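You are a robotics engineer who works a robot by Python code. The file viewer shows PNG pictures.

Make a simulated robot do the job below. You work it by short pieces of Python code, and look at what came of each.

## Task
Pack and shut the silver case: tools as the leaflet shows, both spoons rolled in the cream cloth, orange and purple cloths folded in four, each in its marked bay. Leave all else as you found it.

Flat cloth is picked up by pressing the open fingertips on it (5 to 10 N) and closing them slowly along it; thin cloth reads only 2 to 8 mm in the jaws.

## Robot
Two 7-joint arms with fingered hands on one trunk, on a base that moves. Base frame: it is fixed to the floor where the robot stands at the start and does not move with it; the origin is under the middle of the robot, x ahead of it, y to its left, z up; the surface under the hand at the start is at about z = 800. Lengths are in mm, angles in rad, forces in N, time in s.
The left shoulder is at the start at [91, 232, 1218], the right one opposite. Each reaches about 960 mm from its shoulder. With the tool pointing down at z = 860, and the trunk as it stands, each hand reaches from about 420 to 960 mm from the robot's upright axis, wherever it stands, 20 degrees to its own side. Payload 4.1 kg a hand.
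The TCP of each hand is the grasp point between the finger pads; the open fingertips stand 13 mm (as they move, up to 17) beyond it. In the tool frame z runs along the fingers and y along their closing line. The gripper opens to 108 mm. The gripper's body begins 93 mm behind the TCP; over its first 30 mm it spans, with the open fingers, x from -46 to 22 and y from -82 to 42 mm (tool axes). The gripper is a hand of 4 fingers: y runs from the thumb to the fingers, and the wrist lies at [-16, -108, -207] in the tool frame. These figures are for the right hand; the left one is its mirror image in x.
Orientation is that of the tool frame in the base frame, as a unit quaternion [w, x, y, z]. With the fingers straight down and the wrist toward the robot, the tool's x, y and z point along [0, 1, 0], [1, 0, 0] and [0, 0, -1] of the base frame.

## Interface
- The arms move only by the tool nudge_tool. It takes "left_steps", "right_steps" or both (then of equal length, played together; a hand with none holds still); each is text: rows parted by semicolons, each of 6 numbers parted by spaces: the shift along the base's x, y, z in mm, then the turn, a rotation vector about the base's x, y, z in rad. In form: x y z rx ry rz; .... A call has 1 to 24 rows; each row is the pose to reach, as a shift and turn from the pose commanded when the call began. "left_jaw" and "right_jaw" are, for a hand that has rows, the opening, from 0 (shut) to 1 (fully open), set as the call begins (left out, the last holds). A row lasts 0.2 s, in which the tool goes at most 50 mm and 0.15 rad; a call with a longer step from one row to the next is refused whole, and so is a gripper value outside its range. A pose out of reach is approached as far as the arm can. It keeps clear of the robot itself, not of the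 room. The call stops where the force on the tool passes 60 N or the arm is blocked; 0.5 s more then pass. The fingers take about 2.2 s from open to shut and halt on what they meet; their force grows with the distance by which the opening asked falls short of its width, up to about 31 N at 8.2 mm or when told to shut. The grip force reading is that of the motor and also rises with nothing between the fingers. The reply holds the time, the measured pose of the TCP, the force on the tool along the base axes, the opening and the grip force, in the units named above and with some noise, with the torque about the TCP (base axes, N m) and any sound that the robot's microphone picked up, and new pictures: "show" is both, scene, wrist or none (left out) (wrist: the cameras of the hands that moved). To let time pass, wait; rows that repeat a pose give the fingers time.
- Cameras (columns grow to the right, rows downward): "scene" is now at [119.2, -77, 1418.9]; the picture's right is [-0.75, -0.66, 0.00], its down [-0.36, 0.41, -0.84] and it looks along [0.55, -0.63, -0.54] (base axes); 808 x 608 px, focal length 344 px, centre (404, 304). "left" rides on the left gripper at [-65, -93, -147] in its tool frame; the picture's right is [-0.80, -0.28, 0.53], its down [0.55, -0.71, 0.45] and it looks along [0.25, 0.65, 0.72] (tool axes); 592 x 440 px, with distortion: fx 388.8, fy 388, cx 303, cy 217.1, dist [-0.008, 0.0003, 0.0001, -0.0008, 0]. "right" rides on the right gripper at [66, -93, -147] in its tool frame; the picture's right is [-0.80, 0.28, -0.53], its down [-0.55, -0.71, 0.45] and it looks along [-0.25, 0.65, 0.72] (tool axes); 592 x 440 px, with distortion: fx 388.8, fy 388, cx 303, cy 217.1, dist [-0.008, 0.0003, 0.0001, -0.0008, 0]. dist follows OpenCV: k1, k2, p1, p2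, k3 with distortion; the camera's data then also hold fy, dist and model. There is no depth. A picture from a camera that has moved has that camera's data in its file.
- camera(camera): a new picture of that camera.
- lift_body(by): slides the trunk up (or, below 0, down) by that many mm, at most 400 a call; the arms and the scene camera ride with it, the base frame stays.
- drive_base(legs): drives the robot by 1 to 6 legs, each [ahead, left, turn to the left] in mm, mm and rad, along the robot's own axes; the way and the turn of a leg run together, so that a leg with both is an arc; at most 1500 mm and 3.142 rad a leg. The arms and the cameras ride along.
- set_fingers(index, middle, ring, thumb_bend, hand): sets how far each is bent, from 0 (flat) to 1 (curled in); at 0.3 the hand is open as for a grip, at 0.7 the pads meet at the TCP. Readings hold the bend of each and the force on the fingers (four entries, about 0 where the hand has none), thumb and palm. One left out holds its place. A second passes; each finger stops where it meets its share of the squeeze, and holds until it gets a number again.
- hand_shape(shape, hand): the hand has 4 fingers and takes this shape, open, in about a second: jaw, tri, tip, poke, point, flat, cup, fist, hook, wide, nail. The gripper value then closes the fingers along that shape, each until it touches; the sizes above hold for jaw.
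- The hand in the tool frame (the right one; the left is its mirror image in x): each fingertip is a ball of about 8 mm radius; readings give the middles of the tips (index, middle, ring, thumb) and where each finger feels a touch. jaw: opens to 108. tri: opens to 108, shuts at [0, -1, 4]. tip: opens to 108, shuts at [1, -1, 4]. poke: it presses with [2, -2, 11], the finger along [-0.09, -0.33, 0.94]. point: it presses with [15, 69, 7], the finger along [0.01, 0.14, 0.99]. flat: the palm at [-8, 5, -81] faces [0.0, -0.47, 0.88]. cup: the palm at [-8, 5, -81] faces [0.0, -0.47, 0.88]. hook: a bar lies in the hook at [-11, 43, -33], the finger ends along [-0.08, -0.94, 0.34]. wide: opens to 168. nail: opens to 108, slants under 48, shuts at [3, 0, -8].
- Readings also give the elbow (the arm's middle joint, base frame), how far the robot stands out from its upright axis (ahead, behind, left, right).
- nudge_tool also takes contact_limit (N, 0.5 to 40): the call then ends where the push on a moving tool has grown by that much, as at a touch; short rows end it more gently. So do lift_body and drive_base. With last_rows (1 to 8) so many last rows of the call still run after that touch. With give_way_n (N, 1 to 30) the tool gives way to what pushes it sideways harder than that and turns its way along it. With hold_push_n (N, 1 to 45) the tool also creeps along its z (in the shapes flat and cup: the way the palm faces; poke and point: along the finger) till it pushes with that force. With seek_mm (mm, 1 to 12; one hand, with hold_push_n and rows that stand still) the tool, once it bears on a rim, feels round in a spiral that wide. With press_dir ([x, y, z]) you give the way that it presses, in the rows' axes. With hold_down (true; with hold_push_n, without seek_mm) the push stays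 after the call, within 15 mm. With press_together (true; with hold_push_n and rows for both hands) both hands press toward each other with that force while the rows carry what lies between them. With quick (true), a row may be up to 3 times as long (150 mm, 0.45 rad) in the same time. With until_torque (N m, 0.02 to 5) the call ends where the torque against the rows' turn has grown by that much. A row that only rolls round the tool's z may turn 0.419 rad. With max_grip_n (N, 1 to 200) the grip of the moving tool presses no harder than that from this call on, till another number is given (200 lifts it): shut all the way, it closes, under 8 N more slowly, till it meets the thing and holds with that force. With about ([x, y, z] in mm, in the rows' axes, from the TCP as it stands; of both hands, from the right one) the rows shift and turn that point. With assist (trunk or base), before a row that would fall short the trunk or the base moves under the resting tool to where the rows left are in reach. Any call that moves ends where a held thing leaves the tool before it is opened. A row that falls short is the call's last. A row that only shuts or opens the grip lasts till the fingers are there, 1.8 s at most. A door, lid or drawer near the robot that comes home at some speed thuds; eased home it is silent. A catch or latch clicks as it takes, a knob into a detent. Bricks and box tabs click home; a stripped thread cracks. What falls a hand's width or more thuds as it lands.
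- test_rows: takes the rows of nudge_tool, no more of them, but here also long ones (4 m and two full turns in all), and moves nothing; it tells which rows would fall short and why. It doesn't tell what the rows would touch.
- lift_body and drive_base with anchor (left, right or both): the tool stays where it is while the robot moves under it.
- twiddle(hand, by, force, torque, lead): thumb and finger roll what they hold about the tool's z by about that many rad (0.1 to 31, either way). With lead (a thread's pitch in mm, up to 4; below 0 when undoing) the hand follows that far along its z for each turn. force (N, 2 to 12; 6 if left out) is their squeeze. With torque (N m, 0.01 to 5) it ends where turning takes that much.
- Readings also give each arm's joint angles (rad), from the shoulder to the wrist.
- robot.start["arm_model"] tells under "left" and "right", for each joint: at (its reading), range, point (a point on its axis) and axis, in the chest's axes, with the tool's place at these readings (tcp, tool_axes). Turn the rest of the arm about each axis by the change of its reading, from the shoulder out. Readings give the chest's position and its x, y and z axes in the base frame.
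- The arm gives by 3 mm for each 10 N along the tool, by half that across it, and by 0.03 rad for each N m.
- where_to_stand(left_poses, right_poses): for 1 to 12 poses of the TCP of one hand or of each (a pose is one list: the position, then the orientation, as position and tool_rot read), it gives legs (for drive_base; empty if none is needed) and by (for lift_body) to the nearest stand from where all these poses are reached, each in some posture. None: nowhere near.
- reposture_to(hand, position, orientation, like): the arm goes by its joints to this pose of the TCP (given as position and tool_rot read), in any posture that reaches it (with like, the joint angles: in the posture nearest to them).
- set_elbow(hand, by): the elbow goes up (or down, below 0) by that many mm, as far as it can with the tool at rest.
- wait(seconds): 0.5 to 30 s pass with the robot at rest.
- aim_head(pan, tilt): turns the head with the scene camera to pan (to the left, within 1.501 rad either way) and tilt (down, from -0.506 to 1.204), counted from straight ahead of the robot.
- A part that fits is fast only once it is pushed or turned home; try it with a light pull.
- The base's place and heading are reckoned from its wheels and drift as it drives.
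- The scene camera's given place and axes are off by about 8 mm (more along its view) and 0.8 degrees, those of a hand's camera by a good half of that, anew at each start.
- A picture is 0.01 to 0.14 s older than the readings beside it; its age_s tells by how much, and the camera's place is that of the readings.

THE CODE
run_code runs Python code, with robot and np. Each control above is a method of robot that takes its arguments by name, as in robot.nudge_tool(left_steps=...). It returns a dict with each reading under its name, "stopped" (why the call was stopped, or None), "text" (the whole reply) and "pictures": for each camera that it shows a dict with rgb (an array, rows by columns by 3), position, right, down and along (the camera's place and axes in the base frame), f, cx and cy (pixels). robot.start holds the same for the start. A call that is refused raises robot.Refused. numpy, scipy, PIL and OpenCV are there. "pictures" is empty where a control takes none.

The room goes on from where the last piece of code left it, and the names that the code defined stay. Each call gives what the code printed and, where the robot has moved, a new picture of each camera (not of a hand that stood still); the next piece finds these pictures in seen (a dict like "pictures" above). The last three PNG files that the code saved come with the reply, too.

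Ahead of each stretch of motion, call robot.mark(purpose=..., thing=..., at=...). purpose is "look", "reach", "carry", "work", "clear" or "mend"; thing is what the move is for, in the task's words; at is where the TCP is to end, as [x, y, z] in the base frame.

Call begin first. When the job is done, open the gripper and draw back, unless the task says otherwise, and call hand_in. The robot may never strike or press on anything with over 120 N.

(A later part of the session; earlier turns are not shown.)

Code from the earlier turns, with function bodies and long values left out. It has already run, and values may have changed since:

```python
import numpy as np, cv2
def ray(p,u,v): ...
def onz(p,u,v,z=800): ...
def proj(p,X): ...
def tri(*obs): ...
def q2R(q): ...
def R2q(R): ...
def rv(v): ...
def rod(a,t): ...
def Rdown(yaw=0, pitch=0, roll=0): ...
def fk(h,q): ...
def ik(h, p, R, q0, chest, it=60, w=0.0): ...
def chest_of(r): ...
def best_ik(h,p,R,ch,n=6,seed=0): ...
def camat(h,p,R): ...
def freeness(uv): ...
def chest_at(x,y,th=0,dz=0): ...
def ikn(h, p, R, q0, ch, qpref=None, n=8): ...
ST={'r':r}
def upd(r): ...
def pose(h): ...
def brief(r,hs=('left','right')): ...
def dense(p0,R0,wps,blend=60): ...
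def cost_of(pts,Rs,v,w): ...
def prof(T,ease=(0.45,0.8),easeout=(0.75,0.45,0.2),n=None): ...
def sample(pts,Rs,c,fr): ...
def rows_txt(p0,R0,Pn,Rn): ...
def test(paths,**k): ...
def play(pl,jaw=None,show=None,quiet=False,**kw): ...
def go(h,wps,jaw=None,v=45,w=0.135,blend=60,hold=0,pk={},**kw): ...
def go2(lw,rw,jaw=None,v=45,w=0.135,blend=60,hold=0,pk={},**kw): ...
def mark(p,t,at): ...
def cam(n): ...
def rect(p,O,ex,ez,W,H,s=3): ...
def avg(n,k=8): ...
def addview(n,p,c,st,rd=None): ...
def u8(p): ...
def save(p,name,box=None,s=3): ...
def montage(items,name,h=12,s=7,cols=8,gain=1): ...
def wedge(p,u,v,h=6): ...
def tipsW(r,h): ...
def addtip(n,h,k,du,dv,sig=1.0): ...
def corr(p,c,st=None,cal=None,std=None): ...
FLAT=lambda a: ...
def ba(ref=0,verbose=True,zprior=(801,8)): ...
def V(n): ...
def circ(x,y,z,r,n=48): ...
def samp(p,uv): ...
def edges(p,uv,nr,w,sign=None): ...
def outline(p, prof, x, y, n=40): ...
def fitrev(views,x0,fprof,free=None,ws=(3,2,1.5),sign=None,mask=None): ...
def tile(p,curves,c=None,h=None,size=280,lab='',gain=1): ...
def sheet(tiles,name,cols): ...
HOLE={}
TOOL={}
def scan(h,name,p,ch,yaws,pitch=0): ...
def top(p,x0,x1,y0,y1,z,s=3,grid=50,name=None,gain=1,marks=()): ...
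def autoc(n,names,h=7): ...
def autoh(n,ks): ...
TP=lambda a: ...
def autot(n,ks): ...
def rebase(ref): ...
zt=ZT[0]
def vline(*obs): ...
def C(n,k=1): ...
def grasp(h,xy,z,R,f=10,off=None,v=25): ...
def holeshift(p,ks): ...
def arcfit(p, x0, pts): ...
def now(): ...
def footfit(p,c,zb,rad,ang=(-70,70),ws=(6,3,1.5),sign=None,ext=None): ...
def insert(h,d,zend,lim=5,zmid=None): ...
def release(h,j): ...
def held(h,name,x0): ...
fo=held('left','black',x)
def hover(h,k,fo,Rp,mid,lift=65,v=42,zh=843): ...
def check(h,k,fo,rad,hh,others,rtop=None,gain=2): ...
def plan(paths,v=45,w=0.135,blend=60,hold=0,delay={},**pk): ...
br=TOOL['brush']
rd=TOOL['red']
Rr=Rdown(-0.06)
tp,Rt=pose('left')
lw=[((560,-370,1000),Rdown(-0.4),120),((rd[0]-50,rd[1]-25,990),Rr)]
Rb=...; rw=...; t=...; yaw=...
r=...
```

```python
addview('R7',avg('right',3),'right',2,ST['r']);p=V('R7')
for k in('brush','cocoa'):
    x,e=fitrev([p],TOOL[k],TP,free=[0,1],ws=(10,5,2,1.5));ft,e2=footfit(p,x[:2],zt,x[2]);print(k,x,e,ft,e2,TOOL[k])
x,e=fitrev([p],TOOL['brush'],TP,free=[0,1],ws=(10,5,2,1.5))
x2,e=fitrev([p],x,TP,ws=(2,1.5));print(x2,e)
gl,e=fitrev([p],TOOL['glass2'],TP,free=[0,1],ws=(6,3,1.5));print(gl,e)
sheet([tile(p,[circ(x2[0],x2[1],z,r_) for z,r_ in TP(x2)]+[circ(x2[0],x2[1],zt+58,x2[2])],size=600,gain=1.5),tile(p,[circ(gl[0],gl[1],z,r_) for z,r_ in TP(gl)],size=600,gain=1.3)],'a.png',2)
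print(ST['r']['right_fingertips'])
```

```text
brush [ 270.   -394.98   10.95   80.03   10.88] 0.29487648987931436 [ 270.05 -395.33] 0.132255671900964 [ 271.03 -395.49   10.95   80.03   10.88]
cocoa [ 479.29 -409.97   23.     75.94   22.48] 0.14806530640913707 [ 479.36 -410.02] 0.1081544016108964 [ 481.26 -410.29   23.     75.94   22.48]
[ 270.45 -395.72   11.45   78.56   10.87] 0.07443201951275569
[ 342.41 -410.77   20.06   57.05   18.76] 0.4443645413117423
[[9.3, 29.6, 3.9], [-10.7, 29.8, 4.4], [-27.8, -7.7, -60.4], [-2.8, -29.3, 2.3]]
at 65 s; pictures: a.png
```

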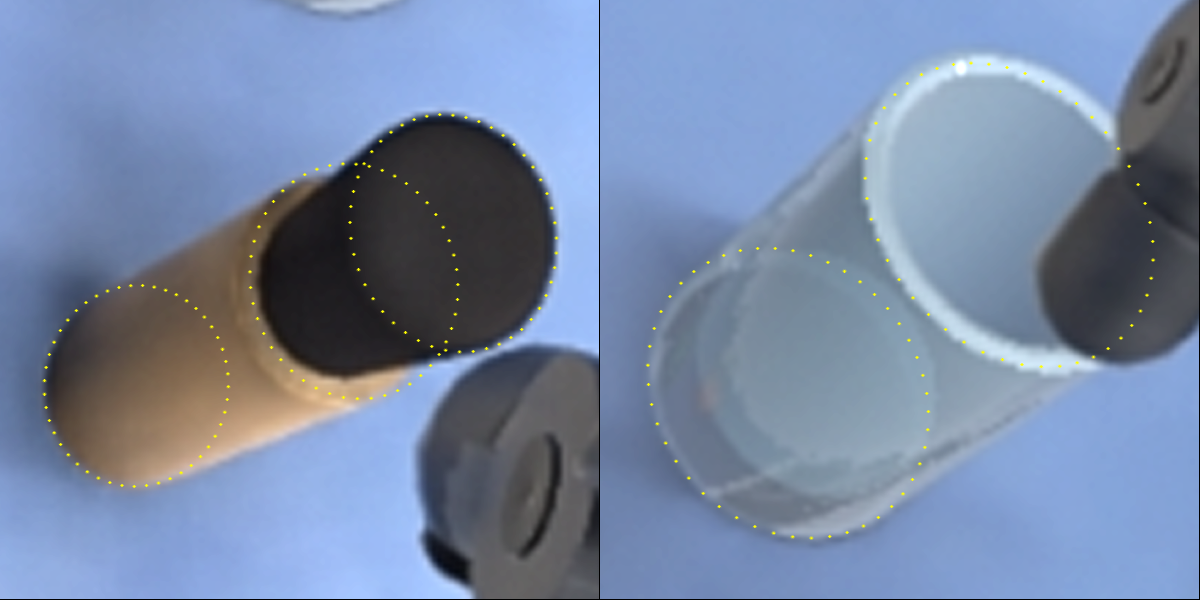

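```python
r=grasp('right',(270.3,-395.4),851,Rb,10,off=(-0.7,-1.0,0))
x0=np.array([270.3,-395.4,11.3,79,10.9]);fo=held('right','brush',x0)
if 8<r['right_finger_gap']<26 and not r['stopped']:
    mark("carry","brush",(HOLE['H'][0],HOLE['H'][1],858))
    r=hover('right','H',fo,Rdown(-0.3),[((350,-620,975),Rdown(-0.3),150)],lift=90)
```

```text
t 68.3 stopped None {}
  right [270.3, -393.8, 849.6] [0.0, 0.808, 0.589, -0.001] F [-0.9, -0.9, -0.6] gap 17.1 grip 8.5 ff [3.4, 3.4, 0.0, 0.1, 6.4, 0.0] 
     q [0.443, 0.642, -1.784, 2.103, -0.356, -1.485, 1.775] elb [33.7, -680.2, 1112.5]
  >> right joints allow a turn about the tool's z of: [1.571, -4.712]
[[8.4, 15.2, 3.4], [-9.8, 16.7, 3.8], [-27.3, -7.7, -66.2], [0.7, -15.2, 2.9]]
brush sil [ 270.42 -396.01] 0.18 foot [ 270.42 -395.95] 0.13 foot in tool [-1.93  0.83 48.34]
18 rows; every row is in reach
t 73.5 stopped None {}
  right [471.2, -923.0, 891.4] [-0.001, 0.805, 0.593, 0.001] F [-0.4, 0.3, -0.1] gap 17.2 grip 10.3 ff [4.8, 4.9, 0.0, 0.0, 8.2, 0.0] 
     q [1.021, 0.99, -1.834, 1.136, 0.904, -0.113, 0.984] elb [115.1, -791.9, 1312.4]
  >> right joints allow a turn about the tool's z of: [1.745, -0.524]
at 74 s; pictures: scene, right
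```

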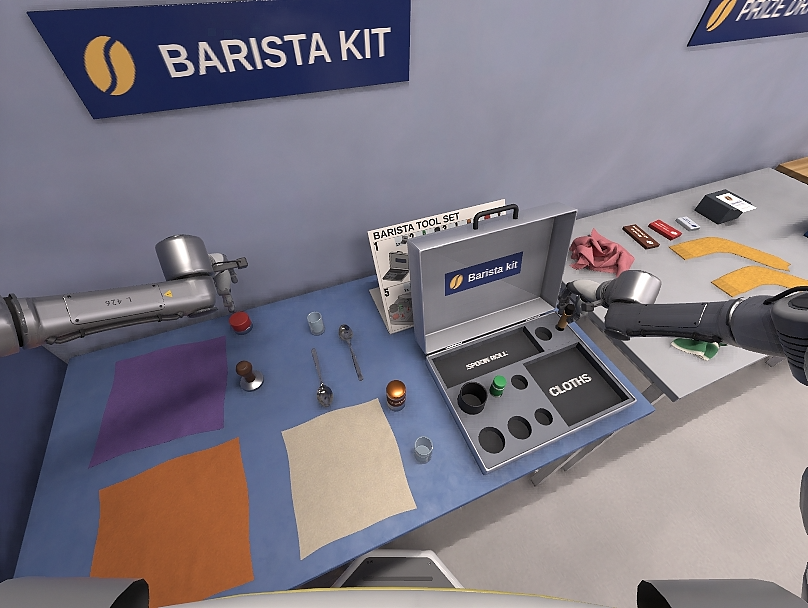

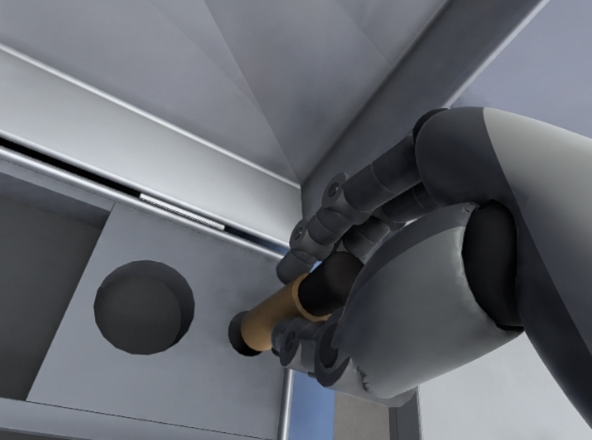

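```python
d,d2=check('right','H',fo,11.3,56,'G',gain=1.6)
```

```text
G [-0.63 -0.69  0.42] 0.08 | [-0.5  -0.75] 0.09
pred [ 471.44 -924.95  843.06] foot [ 471.44 -926.79] 0.05 hole [ 472.2  -926.52] direct [ 471.97 -925.83] 0.1 d [0.75 0.27] [0.53 0.97]
at 74 s; pictures: a.png
```

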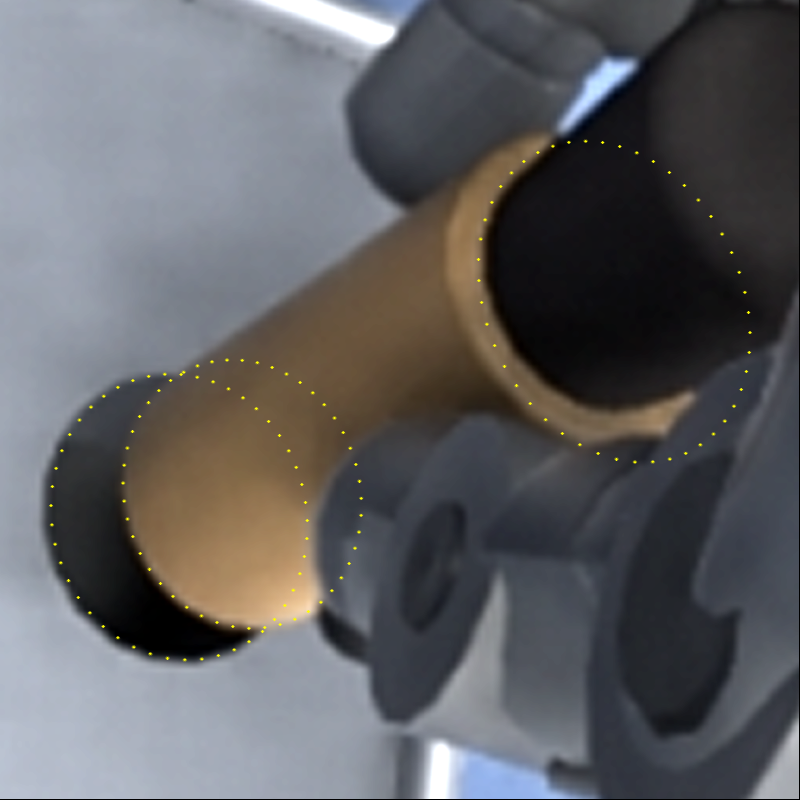

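```python
r=insert('right',(0.7,0.3),808+fo[2]-4,lim=6);print('foot z',r['right_position'][2]-fo[2])
```

```text
t 76.0 stopped stopped in row 8 (right hand): the force on the tool changed by as much as was asked; the commanded pose now lies on the row's line, as far along as the tool got {}
  right [471.9, -922.1, 857.2] [-0.001, 0.805, 0.593, 0.001] F [-0.8, -0.4, 1.3] gap 17.6 grip 9.8 ff [4.9, 4.1, 0.0, 0.1, 8.8, 0.1] 
     q [0.983, 0.904, -1.859, 1.009, 0.948, -0.056, 0.956] elb [130.3, -777.6, 1282.6]
  >> right joints allow a turn about the tool's z of: [1.745, 0.0]
  >> stopped in row 8 (right hand): the force on the tool changed by as much as was asked; the commanded pose now lies on the row's line, as far along as the tool got
foot z 808.862362470137
at 76 s; pictures: scene, right
```

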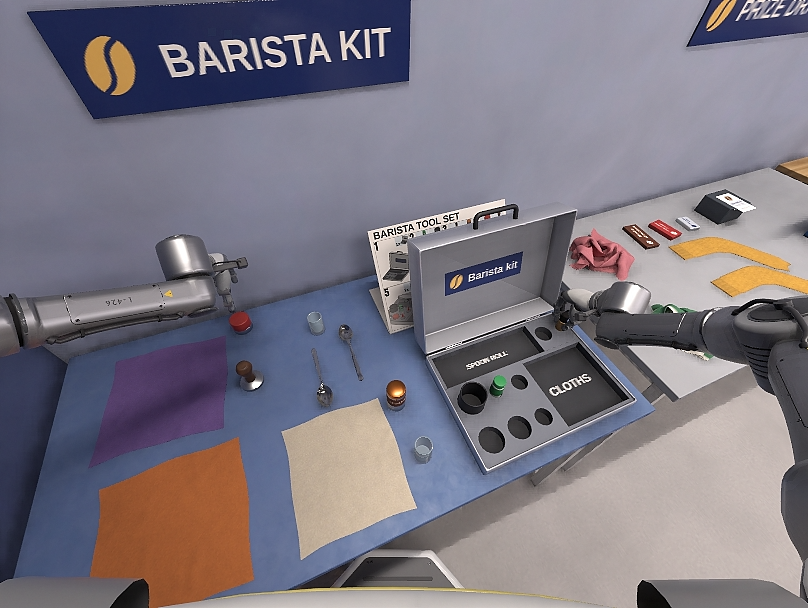

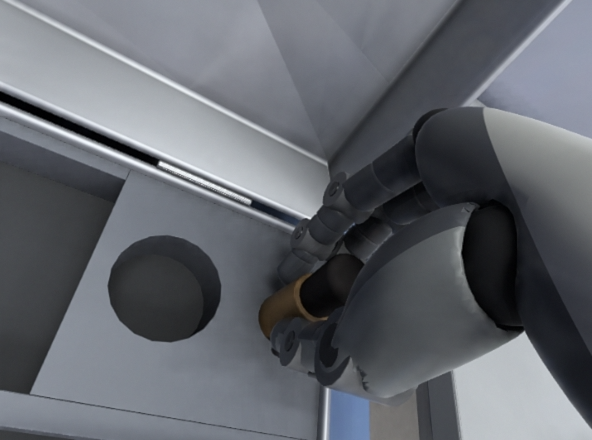

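```python
tp,Rt=pose('right');mark("clear","brush",tp+[0,0,70]);r=release('right',0.38)
co=TOOL['cocoa'];Rg=Rdown(-0.1);mark("reach","cocoa shaker",(co[0],co[1],859))
wp=[(tp+[0,0,95],Rt,50),((440,-660,975),Rdown(-0.2),150),((co[0]-2,co[1]-10,965),Rg,40),((co[0]-1,co[1],915),Rg)]
t=test({'right':wp})
if 'every row' in t['text']: r=go('right',wp,jaw=0.68)
p=C('right',2);x,e=fitrev([p],co,TP,free=[0,1],ws=(10,5,2,1.5));ft,e2=footfit(p,x[:2],zt,x[2]);print(x,e,ft,e2,co)
sheet([tile(p,[circ(x[0],x[1],z,r_) for z,r_ in TP(x)]+[circ(x[0],x[1],855,23)],size=600,gain=1.5)],'b.png',1)
```

```text
17 rows; every row is in reach
t 82.2 stopped None {}
  right [479.1, -411.9, 918.2] [0.001, 0.74, 0.672, 0.0] F [-0.4, -0.6, 0.3] gap 73.6 grip 0.0 ff [0.0, 0.1, 0.0, 0.1, 0.0, 0.0] 
     q [0.878, 0.574, -1.634, 1.936, 0.143, -1.197, 1.55] elb [190.9, -693.6, 1196.8]
  >> right joints allow a turn about the tool's z of: [1.571, -5.236]
[ 481.64 -409.82   23.     75.94   22.48] 0.3375947809860911 [ 481.38 -409.82] 0.13058273846161228 [ 481.26 -410.29   23.     75.94   22.48]
at 82 s; pictures: scene, right, b.png
```

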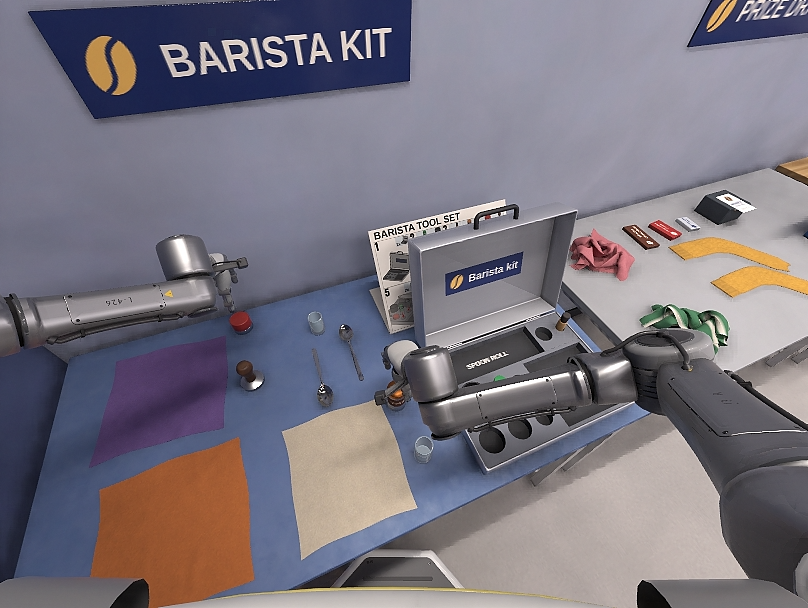

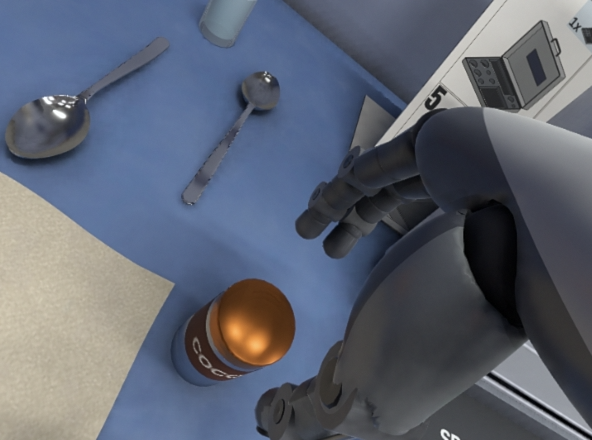

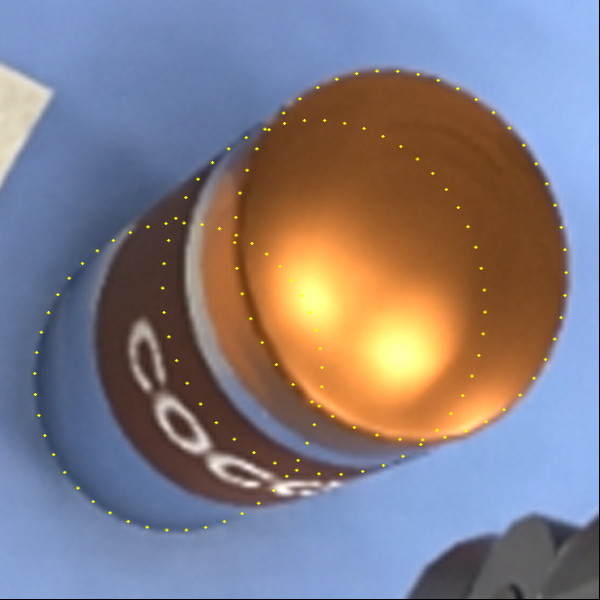

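```python
addview('R8',avg('right',3),'right',2,ST['r'])
r=grasp('right',(481.3,-410),859,Rg,14,off=(-1.0,-1.0,0))
x0=np.array([481.3,-410,23,76,22.5]);fo=held('right','cocoa',x0)
if 33<r['right_finger_gap']<50 and not r['stopped']:
    mark("carry","cocoa shaker",(HOLE['G'][0],HOLE['G'][1],866))
    r=hover('right','G',fo,Rdown(-0.25),[((455,-640,975),Rdown(-0.2),150)],lift=90)
    d,d2=check('right','G',fo,23,76,'',gain=1.6) if False else (None,None)
```

```text
t 85.8 stopped None {}
  right [483.8, -408.9, 857.5] [-0.002, 0.743, 0.67, 0.002] F [0.8, 0.4, 0.0] gap 38.2 grip 13.7 ff [5.6, 6.3, 0.0, 0.1, 12.6, 0.0] 
     q [0.806, 0.508, -1.662, 1.759, 0.063, -1.087, 1.576] elb [175.3, -672.3, 1168.2]
  >> right joints allow a turn about the tool's z of: [1.571, -6.283]
[[9.4, 23.8, 4.6], [-9.9, 26.4, 4.3], [-26.4, -7.4, -66.3], [-1.4, -30.9, 2.7]]
cocoa sil [ 481.99 -410.75] 0.33 foot [ 481.78 -410.93] 0.17 foot in tool [-2.55 -1.79 56.22]
16 rows; every row is in reach
t 90.5 stopped None {}
  right [477.9, -865.8, 898.3] [0.001, 0.79, 0.613, -0.001] F [-0.3, 0.6, -0.6] gap 36.9 grip 13.9 ff [6.4, 7.7, 0.0, 0.0, 12.6, 0.1] 
     q [0.939, 1.026, -1.655, 1.311, 0.67, -0.262, 1.072] elb [89.9, -796.8, 1305.6]
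  >> right joints allow a turn about the tool's z of: [2.094, -0.873]
at 90 s; pictures: scene, right
```

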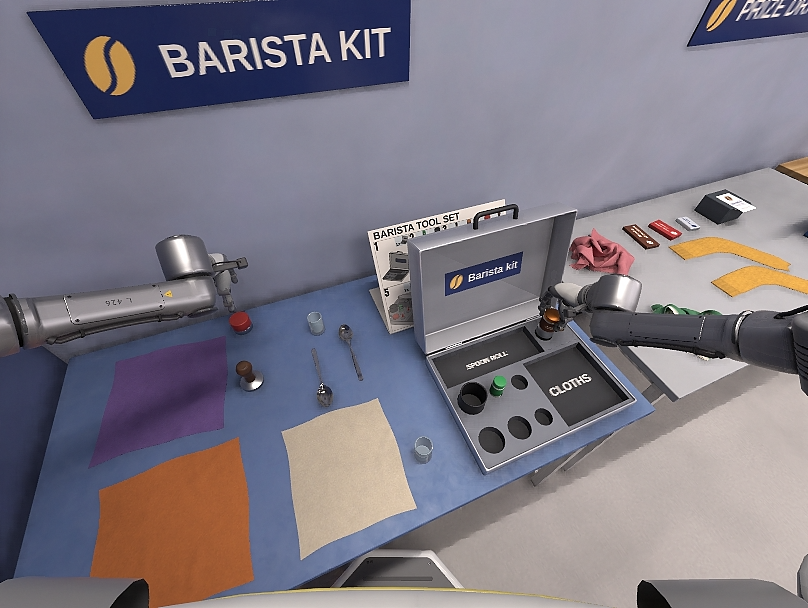

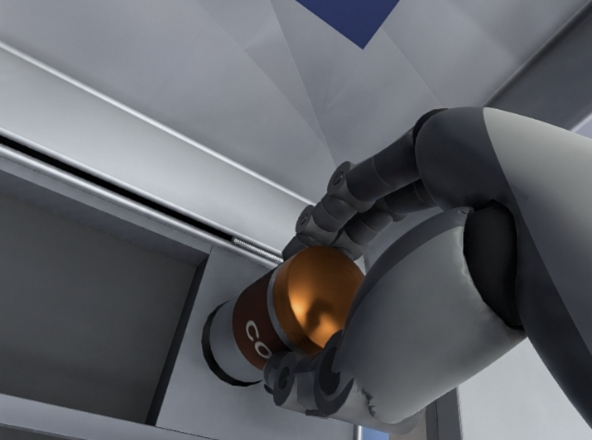

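```python
def check(h,k,fo,rad,hh,others='',rtop=None,gain=2,sh=(0,0)):
    p=C(h,3)
    if others: D=holeshift(p,others);sh=np.median(D,0)
    tp,Rt=pose(h);c=tp+Rt@fo
    ft,e=footfit(p,c,c[2],rad,ws=(4,2,1.5));H=HOLE[k];hb=H[:2]+sh
    hb2,e2=footfit(p,hb,831.3,H[3],ang=(-55,55),ws=(4,2,1.5),sign=1)
    print('pred',c,'foot',ft,round(e,2),'hole',hb,'direct',hb2,round(e2,2),'d',hb-ft,hb2-ft)
    sheet([tile(p,[circ(*ft,c[2],rad),circ(*ft,c[2]+hh,rtop or rad),circ(*hb2,831.3,H[3])],size=800,gain=gain)],'a.png',1)
    return hb-ft,hb2-ft
d,d2=check('right','G',fo,23,76,'',gain=1.6,sh=(-0.5,-0.7))
```

```text
pred [ 475.51 -867.98  842.08] foot [ 476.96 -867.57] 0.06 hole [ 475.57 -869.23] direct [ 477.3 -868.1] 0.21 d [-1.38 -1.66] [ 0.35 -0.53]
at 90 s; pictures: a.png
```

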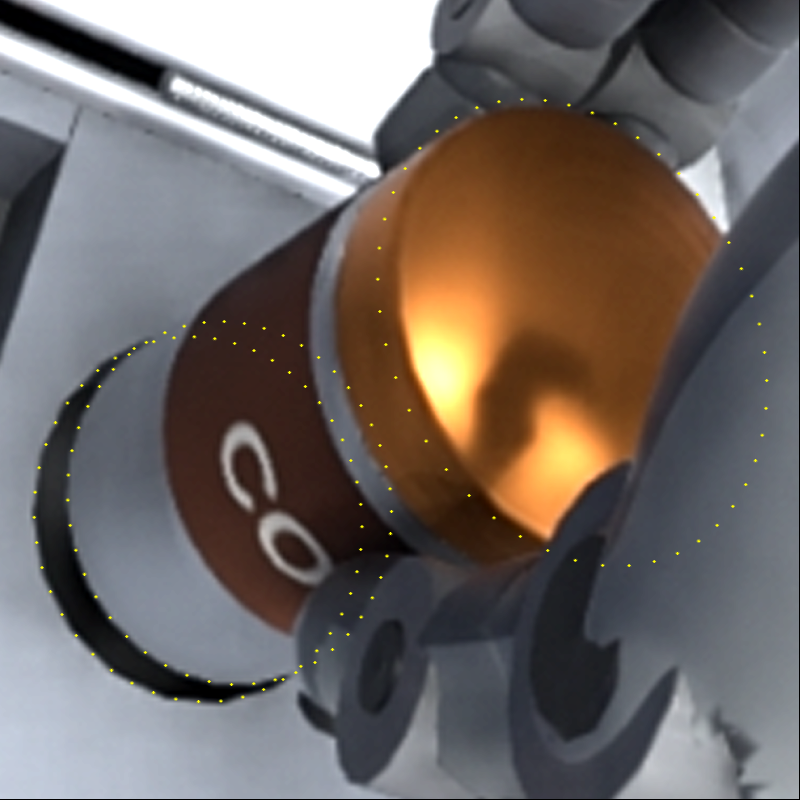

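```python
r=insert('right',(0.3,-0.4),808+fo[2]-4,lim=7);print('foot z',r['right_position'][2]-fo[2])
```

```text
t 93.0 stopped stopped in row 8 (right hand): the force on the tool changed by as much as was asked; the commanded pose now lies on the row's line, as far along as the tool got {}
  right [479.9, -867.3, 866.3] [0.001, 0.79, 0.613, -0.001] F [-0.4, 0.0, 1.9] gap 37.5 grip 14.2 ff [6.6, 6.8, 0.1, 0.1, 13.2, 0.0] 
     q [0.892, 0.958, -1.637, 1.206, 0.665, -0.223, 1.051] elb [95.8, -785.5, 1278.4]
  >> right joints allow a turn about the tool's z of: [1.92, -0.698]
  >> stopped in row 8 (right hand): the force on the tool changed by as much as was asked; the commanded pose now lies on the row's line, as far along as the tool got
foot z 810.0775763018654
at 93 s; pictures: scene, right
```

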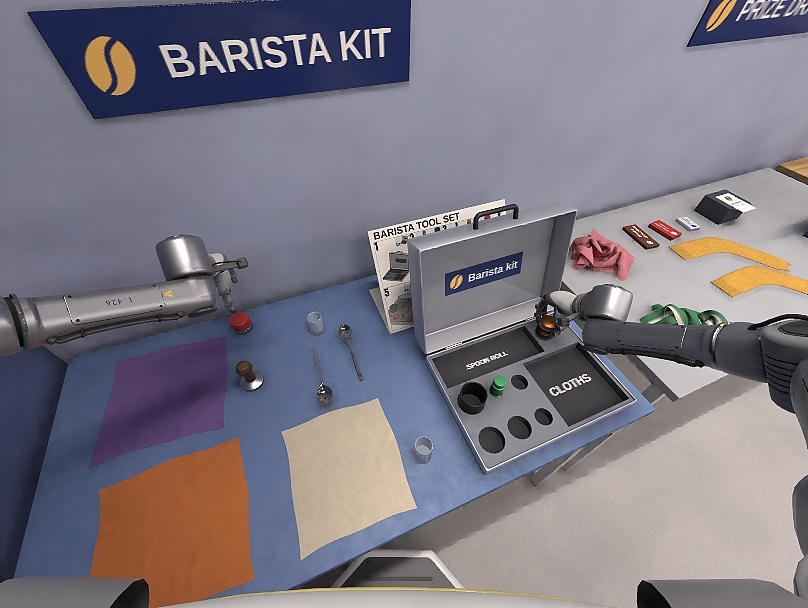

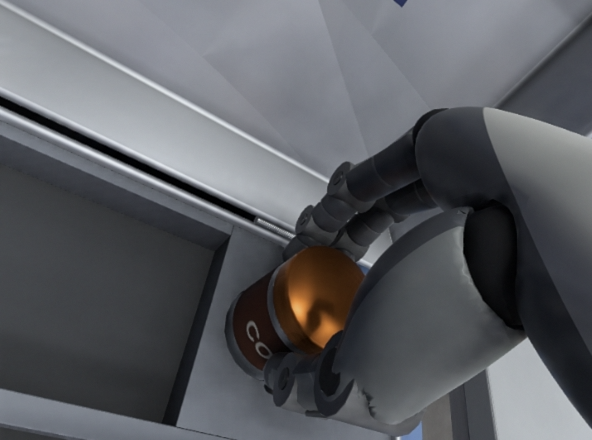

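```python
tp,Rt=pose('right');mark("clear","cocoa shaker",(370,-900,1040));r=release('right',0.58)
rw=[(tp+[0,0,90],Rt,50),((370,-900,1040),Rdown(-0.2))]
lw=[((rd[0]-2,rd[1],925),Rr,30),((rd[0],rd[1],885),Rr)]
t=test({'left':lw+[((rd[0],rd[1],838),Rr),((rd[0],rd[1],930),Rr),((520,-380,975),Rdown(-0.6)),((292,-636,930),Rdown(-1.2)),((292,-636,846),Rdown(-1.2))]})
t2=test({'left':lw,'right':rw})
if 'every row' in t2['text']:
    mark("reach","red leveller",(rd[0],rd[1],840));r=go2(lw,rw,jaw=(0.72,0.62))
    p=C('left',2);x,e=fitrev([p],rd,TP,free=[0,1],ws=(10,5,2,1.5));ft,e2=footfit(p,x[:2],zt,x[2]);print(x,e,ft,e2,rd)
    sheet([tile(p,[circ(x[0],x[1],z,r_) for z,r_ in TP(x)],size=600,gain=1.5)],'b.png',1)
```

```text
27 rows; every row is in reach
8 rows; every row is in reach
t 97.2 stopped None {}
  left [888.2, -104.6, 886.0] [-0.001, 0.728, 0.686, 0.001] F [0.4, -0.5, 0.1] gap 78.0 grip 0.1 ff [0.1, 0.0, 0.0, 0.0, 0.1, 0.0] 
     q [0.834, 0.901, -1.4, 1.126, 0.585, -0.641, 1.428] elb [530.6, 95.0, 1254.4]
  right [367.7, -901.9, 1038.5] [-0.002, 0.774, 0.633, -0.001] F [0.2, -0.4, 0.3] gap 66.0 grip 0.0 ff [0.1, 0.1, 0.0, 0.1, 0.0, 0.0] 
     q [1.203, 1.478, -1.869, 1.765, 0.89, -0.234, 0.876] elb [-17.6, -820.7, 1446.0]
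  >> left joints allow a turn about the tool's z of: [0.524, -1.047]
  >> right joints allow a turn about the tool's z of: [2.793, 0.0]
[ 885.87 -105.53   26.05   43.71   25.6 ] 0.2537227288983388 [ 885.82 -105.47] 0.12907975532834826 [ 886.51 -105.31   26.05   43.71   25.6 ]
at 97 s; pictures: scene, right, left, b.png
```

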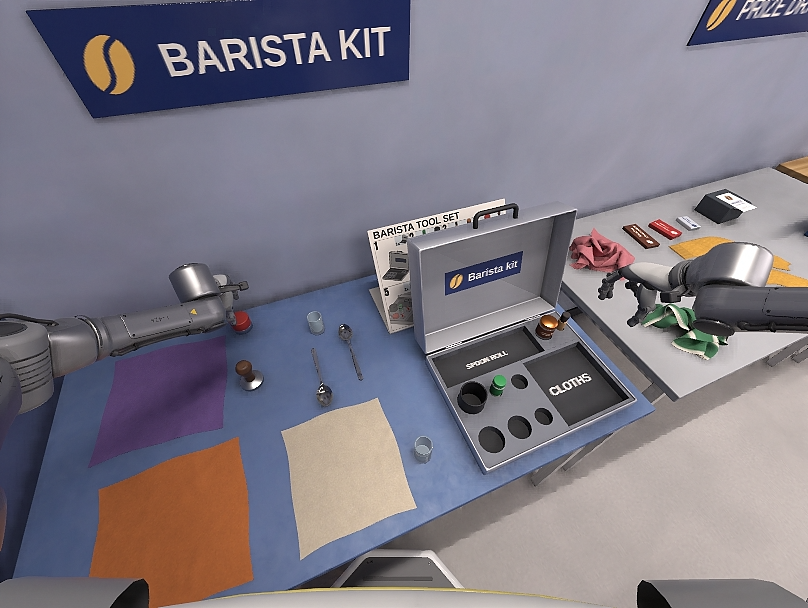

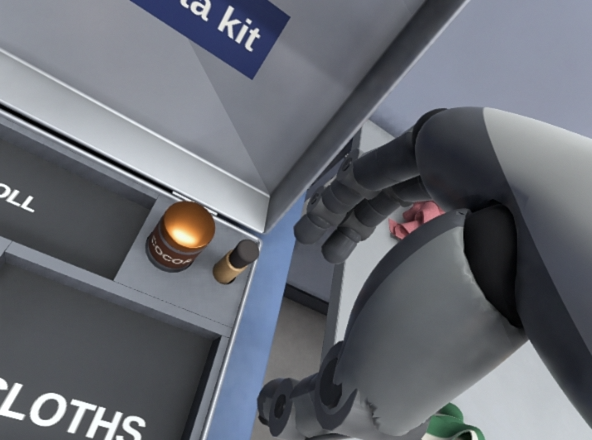

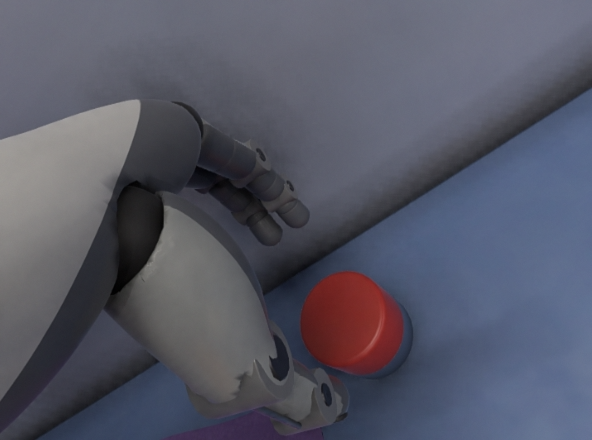

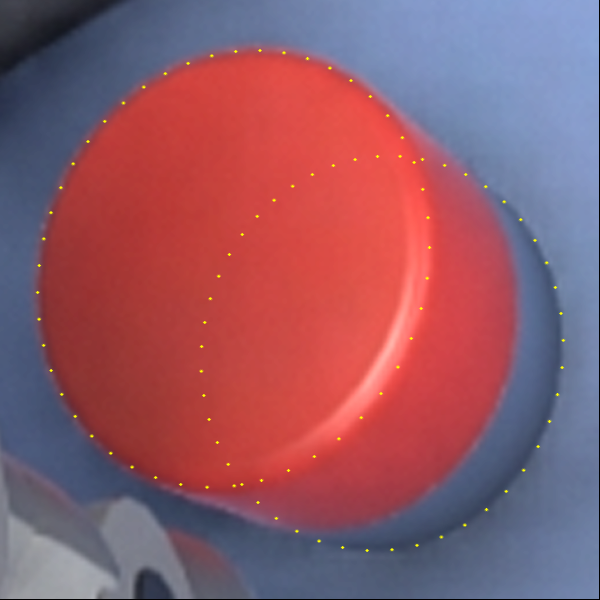

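```python
r=grasp('left',(886,-105.4),839.5,Rr,18,off=(1.5,-2.0,0))
x0=np.array([886,-105.4,26.05,43.7,25.6]);fo=held('left','red',x0)
if 38<r['left_finger_gap']<56 and not r['stopped']:
    mark("carry","red leveller",(HOLE['E'][0],HOLE['E'][1],847))
    r=hover('left','E',fo,Rdown(-1.15),[((480,-400,975),Rdown(-0.7),150)],lift=100)
    d,d2=check('left','E',fo,26.05,43.7,'F',gain=1.6)
```

```text
t 100.2 stopped None {}
  left [887.3, -105.1, 837.0] [-0.001, 0.728, 0.686, 0.002] F [0.3, -0.6, 0.0] gap 46.4 grip 17.8 ff [5.3, 5.6, 0.0, 0.0, 10.7, 0.1] 
     q [0.792, 0.787, -1.395, 0.937, 0.56, -0.548, 1.41] elb [520.9, 67.3, 1217.8]
  >> left joints allow a turn about the tool's z of: [0.349, -0.873]
[[-8.7, 29.5, 4.4], [10.0, 30.7, 3.7], [27.3, -7.3, -61.8], [2.7, -31.8, 2.7]]
red sil [ 886.06 -105.5 ] 0.18 foot [ 886.03 -105.41] 0.16 foot in tool [-0.54 -1.3  35.73]
23 rows; every row is in reach
t 106.7 stopped None {}
  left [292.2, -640.8, 878.6] [-0.001, 0.978, 0.208, -0.002] F [0.0, 0.1, -4.3] gap 42.0 grip 17.9 ff [8.1, 9.2, 0.0, 0.0, 16.2, 0.1] 
     q [0.963, -0.082, -1.716, 1.358, 0.264, -1.037, 1.393] elb [403.3, -235.0, 1169.3]
  >> left joints allow a turn about the tool's z of: [1.222, -0.524]
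F [-0.57  0.58  0.06] 0.09 | [-0.54  0.54] 0.09
pred [ 291.03 -639.79  842.87] foot [ 290.47 -640.23] 0.13 hole [ 289.38 -635.6 ] direct [ 289.47 -636.06] 0.2 d [-1.09  4.62] [-1.    4.16]
at 107 s; pictures: scene, left, a.png
```

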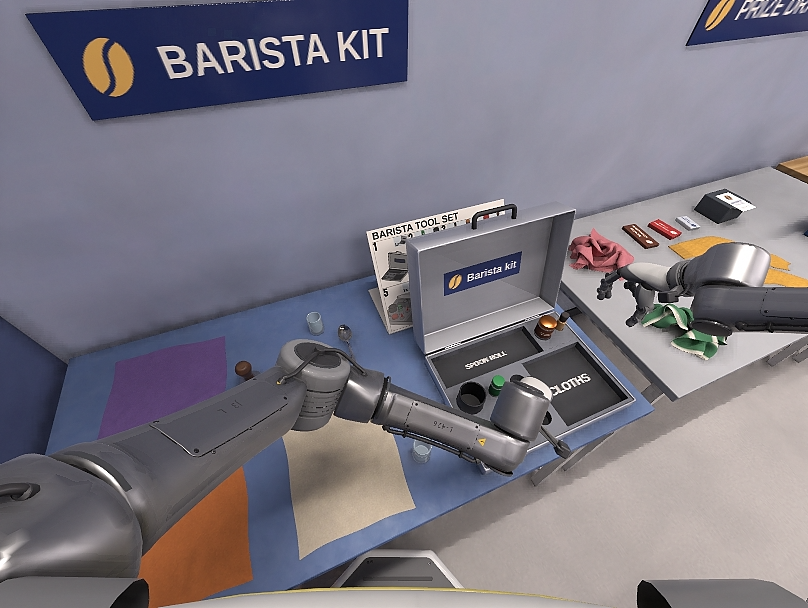

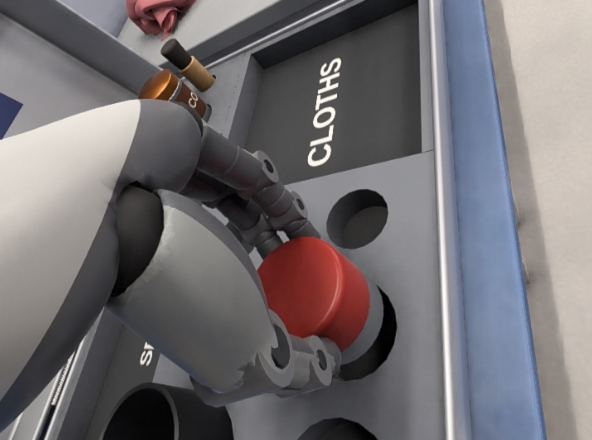

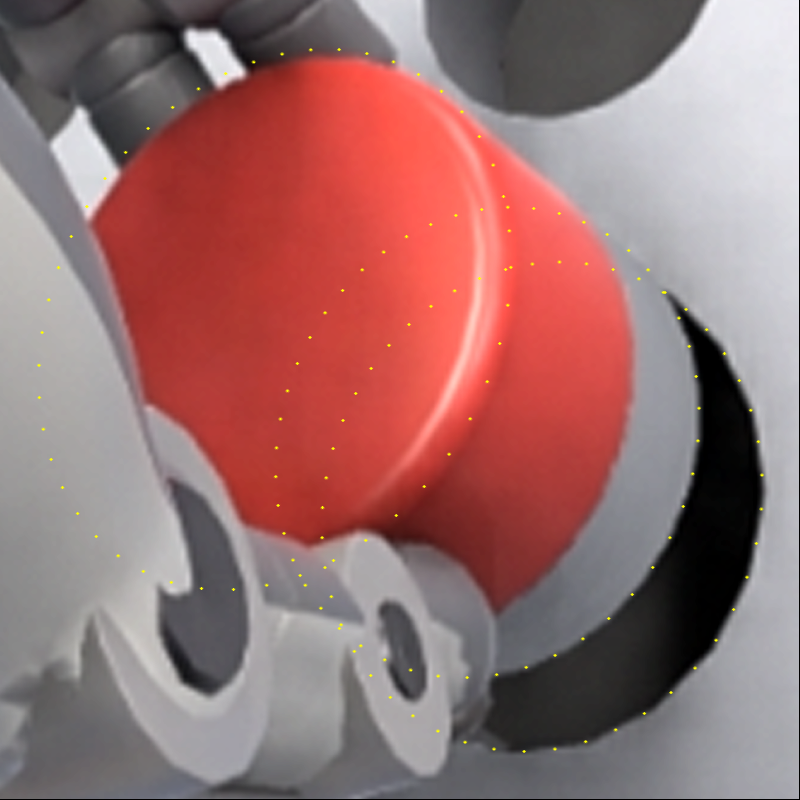

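```python
def centre_insert(h,d,fo,lim=7,zc=836.5):
    tp,Rt=pose(h);goal=tp[:2]+d
    r=play({h:(np.array([[*(tp[:2]+0.7*np.array(d)),zc+fo[2]]]),np.array([Rt]))},quiet=True)
    tp,Rt=pose(h);d2=goal-tp[:2];print('rest',d2,tp)
    r=insert(h,d2,808+fo[2]-4,lim=lim,zmid=tp[2]-2);print('foot z',r[h+'_position'][2]-fo[2],'xy err',np.array(r[h+'_position'][:2])-goal);return r
r=centre_insert('left',np.array([-1.0,4.2]),fo,lim=9)
```

```text
rest [1.3 0. ] [ 289.9 -636.6  872.6]
t 109.8 stopped stopped in row 8 (left hand): the force on the tool changed by as much as was asked; the commanded pose now lies on the row's line, as far along as the tool got {}
  left [290.2, -638.0, 846.5] [0.0, 0.978, 0.208, -0.002] F [-1.0, -0.6, -0.7] gap 42.8 grip 18.5 ff [9.2, 8.6, 0.0, 0.0, 16.7, 0.0] 
     q [0.916, -0.101, -1.751, 1.269, 0.22, -0.969, 1.407] elb [387.6, -231.4, 1155.9]
  >> left joints allow a turn about the tool's z of: [1.222, -0.349]
  >> stopped in row 8 (left hand): the force on the tool changed by as much as was asked; the commanded pose now lies on the row's line, as far along as the tool got
foot z 810.7682103533128 xy err [-1.  -1.4]
at 110 s; pictures: scene, left
```

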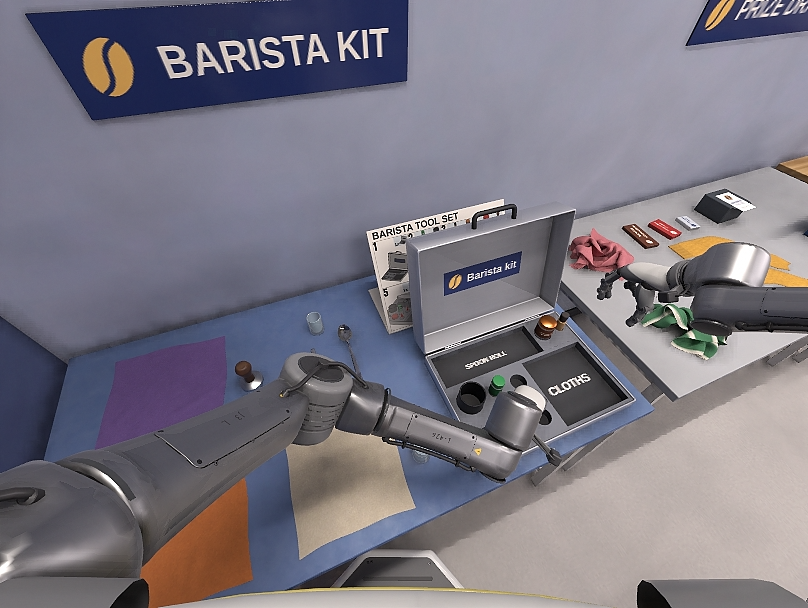

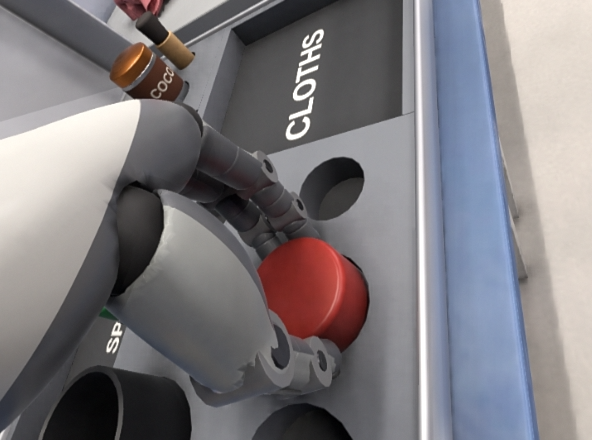

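```python
tp,Rt=pose('left');mark("clear","red leveller",tp+[0,0,90]);r=release('left',0.63)
ta=TOOL['tamper'];Rg=Rdown(-0.5);mark("reach","tamper",(ta[0],ta[1],871))
wp=[(tp+[0,0,100],Rt,50),((480,-380,970),Rdown(-0.8),150),((ta[0]-8,ta[1]-10,970),Rg,40),((ta[0]-1,ta[1],920),Rg)]
t=test({'left':wp})
if 'every row' in t['text']: r=go('left',wp,jaw=0.6)
p=C('left',3);ft,e2=footfit(p,ta[:2],zt,28.5,ws=(8,4,2));print(ft,e2,ta)
sheet([tile(p,[circ(*ft,zt,28.5),circ(*ft,zt+7,28.5),circ(*ft,870,18)],size=800,gain=1.5)],'b.png',1)
```

```text
20 rows; every row is in reach
t 115.7 stopped None {}
  left [693.4, -96.8, 920.6] [0.001, 0.859, 0.512, -0.001] F [0.2, -0.2, 0.0] gap 65.5 grip 0.2 ff [0.1, 0.0, 0.1, 0.1, 0.0, 0.0] 
     q [0.634, 1.265, -1.428, 1.85, 0.159, -0.627, 1.538] elb [478.0, 227.6, 1307.7]
  >> left joints allow a turn about the tool's z of: [5.934, -2.269]
[697.52 -97.2 ] 0.33660493414163284 [695.58 -98.09  28.5   81.9   17.  ]
at 116 s; pictures: scene, left, b.png
```

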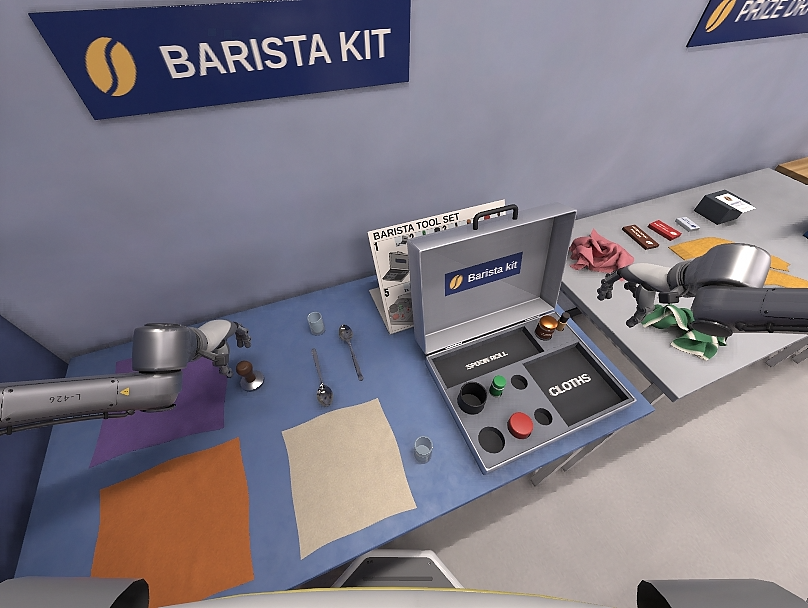

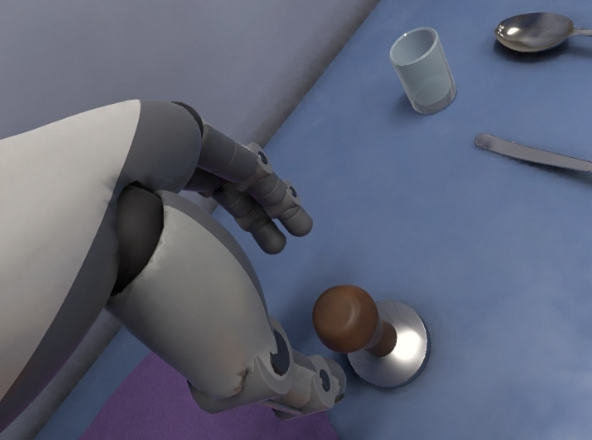

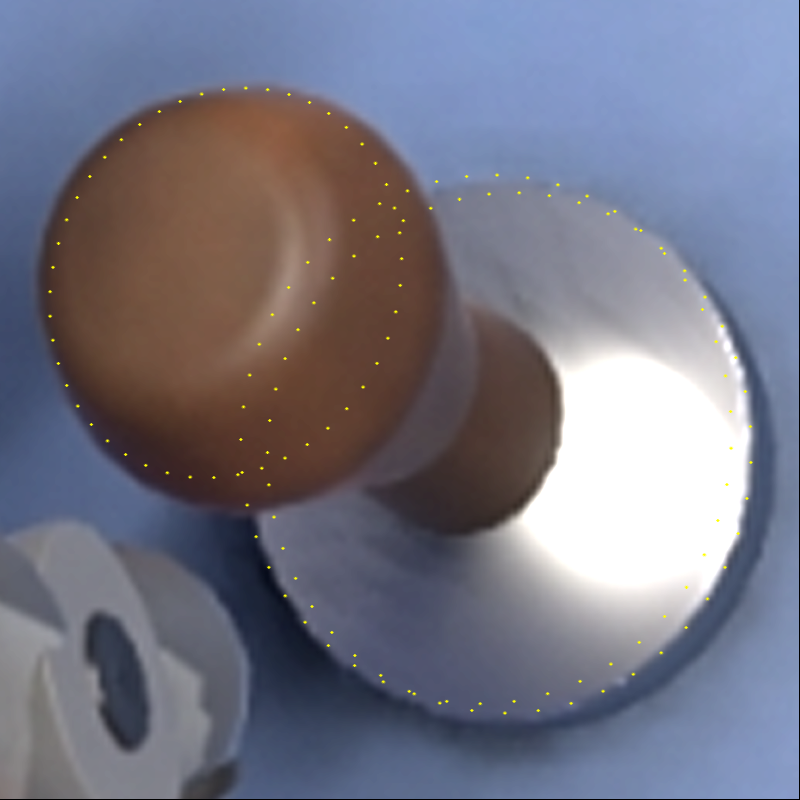

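```python
x,e=fitrev([p],[695.3,-98.5,zt+8,28.5],lambda a:[(a[2],a[3])],free=[0,1,2],ws=(3,2,1.5));print(x,e)
ft,e2=footfit(p,x[:2],zt,28.5,ws=(2,1.5));print(ft,e2)
if np.linalg.norm(x[:2]-ta[:2])<3:
    r=grasp('left',(x[:2]+ta[:2])/2,868,Rg,22,off=(1.0,-1.5,0))
    p=C('left',2);tp,Rt=pose('left');rim,e=footfit(p,x[:2],x[2],28.5,ws=(3,2,1.5));print(rim,e)
    fo=Rt.T@(np.array([*rim,zt])-tp);print(fo);hrim=x[2]-zt
    sheet([tile(p,[circ(*rim,zt,28.5),circ(*rim,x[2],28.5)],size=700,gain=1.5)],'b.png',1)
```

```text
[694.18 -97.3  811.46  28.5 ] 0.24243086379567558
[694.53 -97.23] 0.18247719294043918
t 118.9 stopped None {}
  left [695.6, -98.9, 866.7] [-0.001, 0.861, 0.509, -0.003] F [-0.3, -1.0, 0.4] gap 30.6 grip 15.7 ff [4.6, 5.3, 0.1, 0.1, 10.6, 0.0] 
     q [0.578, 1.166, -1.424, 1.698, 0.079, -0.56, 1.564] elb [474.3, 211.9, 1269.8]
  >> left joints allow a turn about the tool's z of: [5.934, -2.443]
[[-10.4, 20.0, 3.9], [10.2, 20.5, 3.5], [26.9, -6.9, -62.5], [1.5, -25.7, 3.7]]
[694.19 -98.1 ] 0.27087129923580733
[ 0.3  -1.31 65.44]
at 119 s; pictures: scene, left, b.png
```

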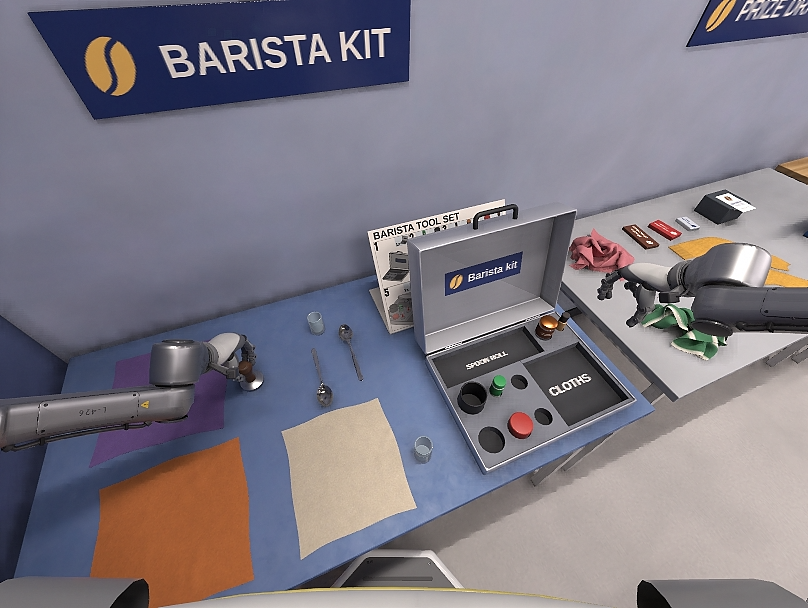

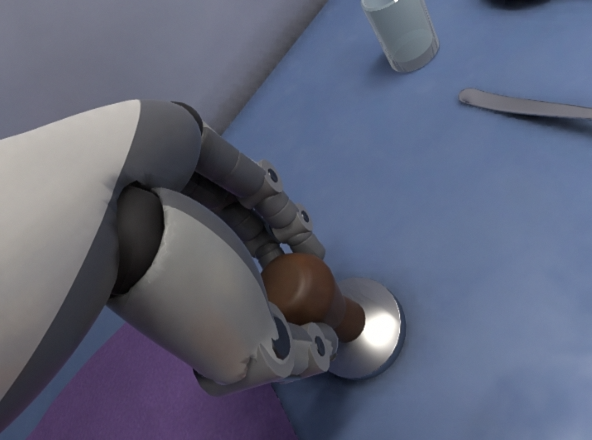

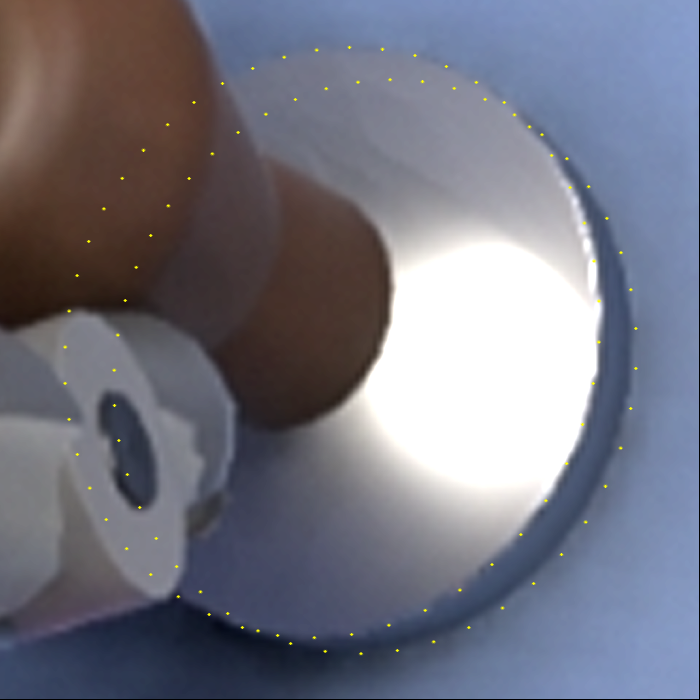

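```python
mark("carry","tamper",(HOLE['D'][0],HOLE['D'][1],874))
r=hover('left','D',fo,Rdown(-1.1),[((470,-360,990),Rdown(-0.8),150)],lift=90,v=38)
d,d2=check('left','D',fo,28.5,8.5,'F',gain=1.4)
```

```text
19 rows; every row is in reach
t 124.8 stopped None {}
  left [297.0, -564.0, 906.9] [0.002, 0.972, 0.234, 0.003] F [-1.1, 0.6, -3.4] gap 26.2 grip 22.0 ff [12.1, 12.8, 0.0, 0.0, 19.9, 0.0] 
     q [0.911, 0.096, -1.709, 1.695, 0.166, -1.244, 1.454] elb [441.7, -174.9, 1158.0]
  >> left joints allow a turn about the tool's z of: [2.443, -0.873]
F [-1.74  1.1   1.45] 0.06 | [-1.2  -0.14] 0.15
pred [ 297.11 -562.86  841.45] foot [ 296.44 -564.38] 0.16 hole [ 293.47 -561.47] direct [ 293.61 -561.12] 0.23 d [-2.97  2.91] [-2.83  3.26]
at 125 s; pictures: scene, left, a.png
```

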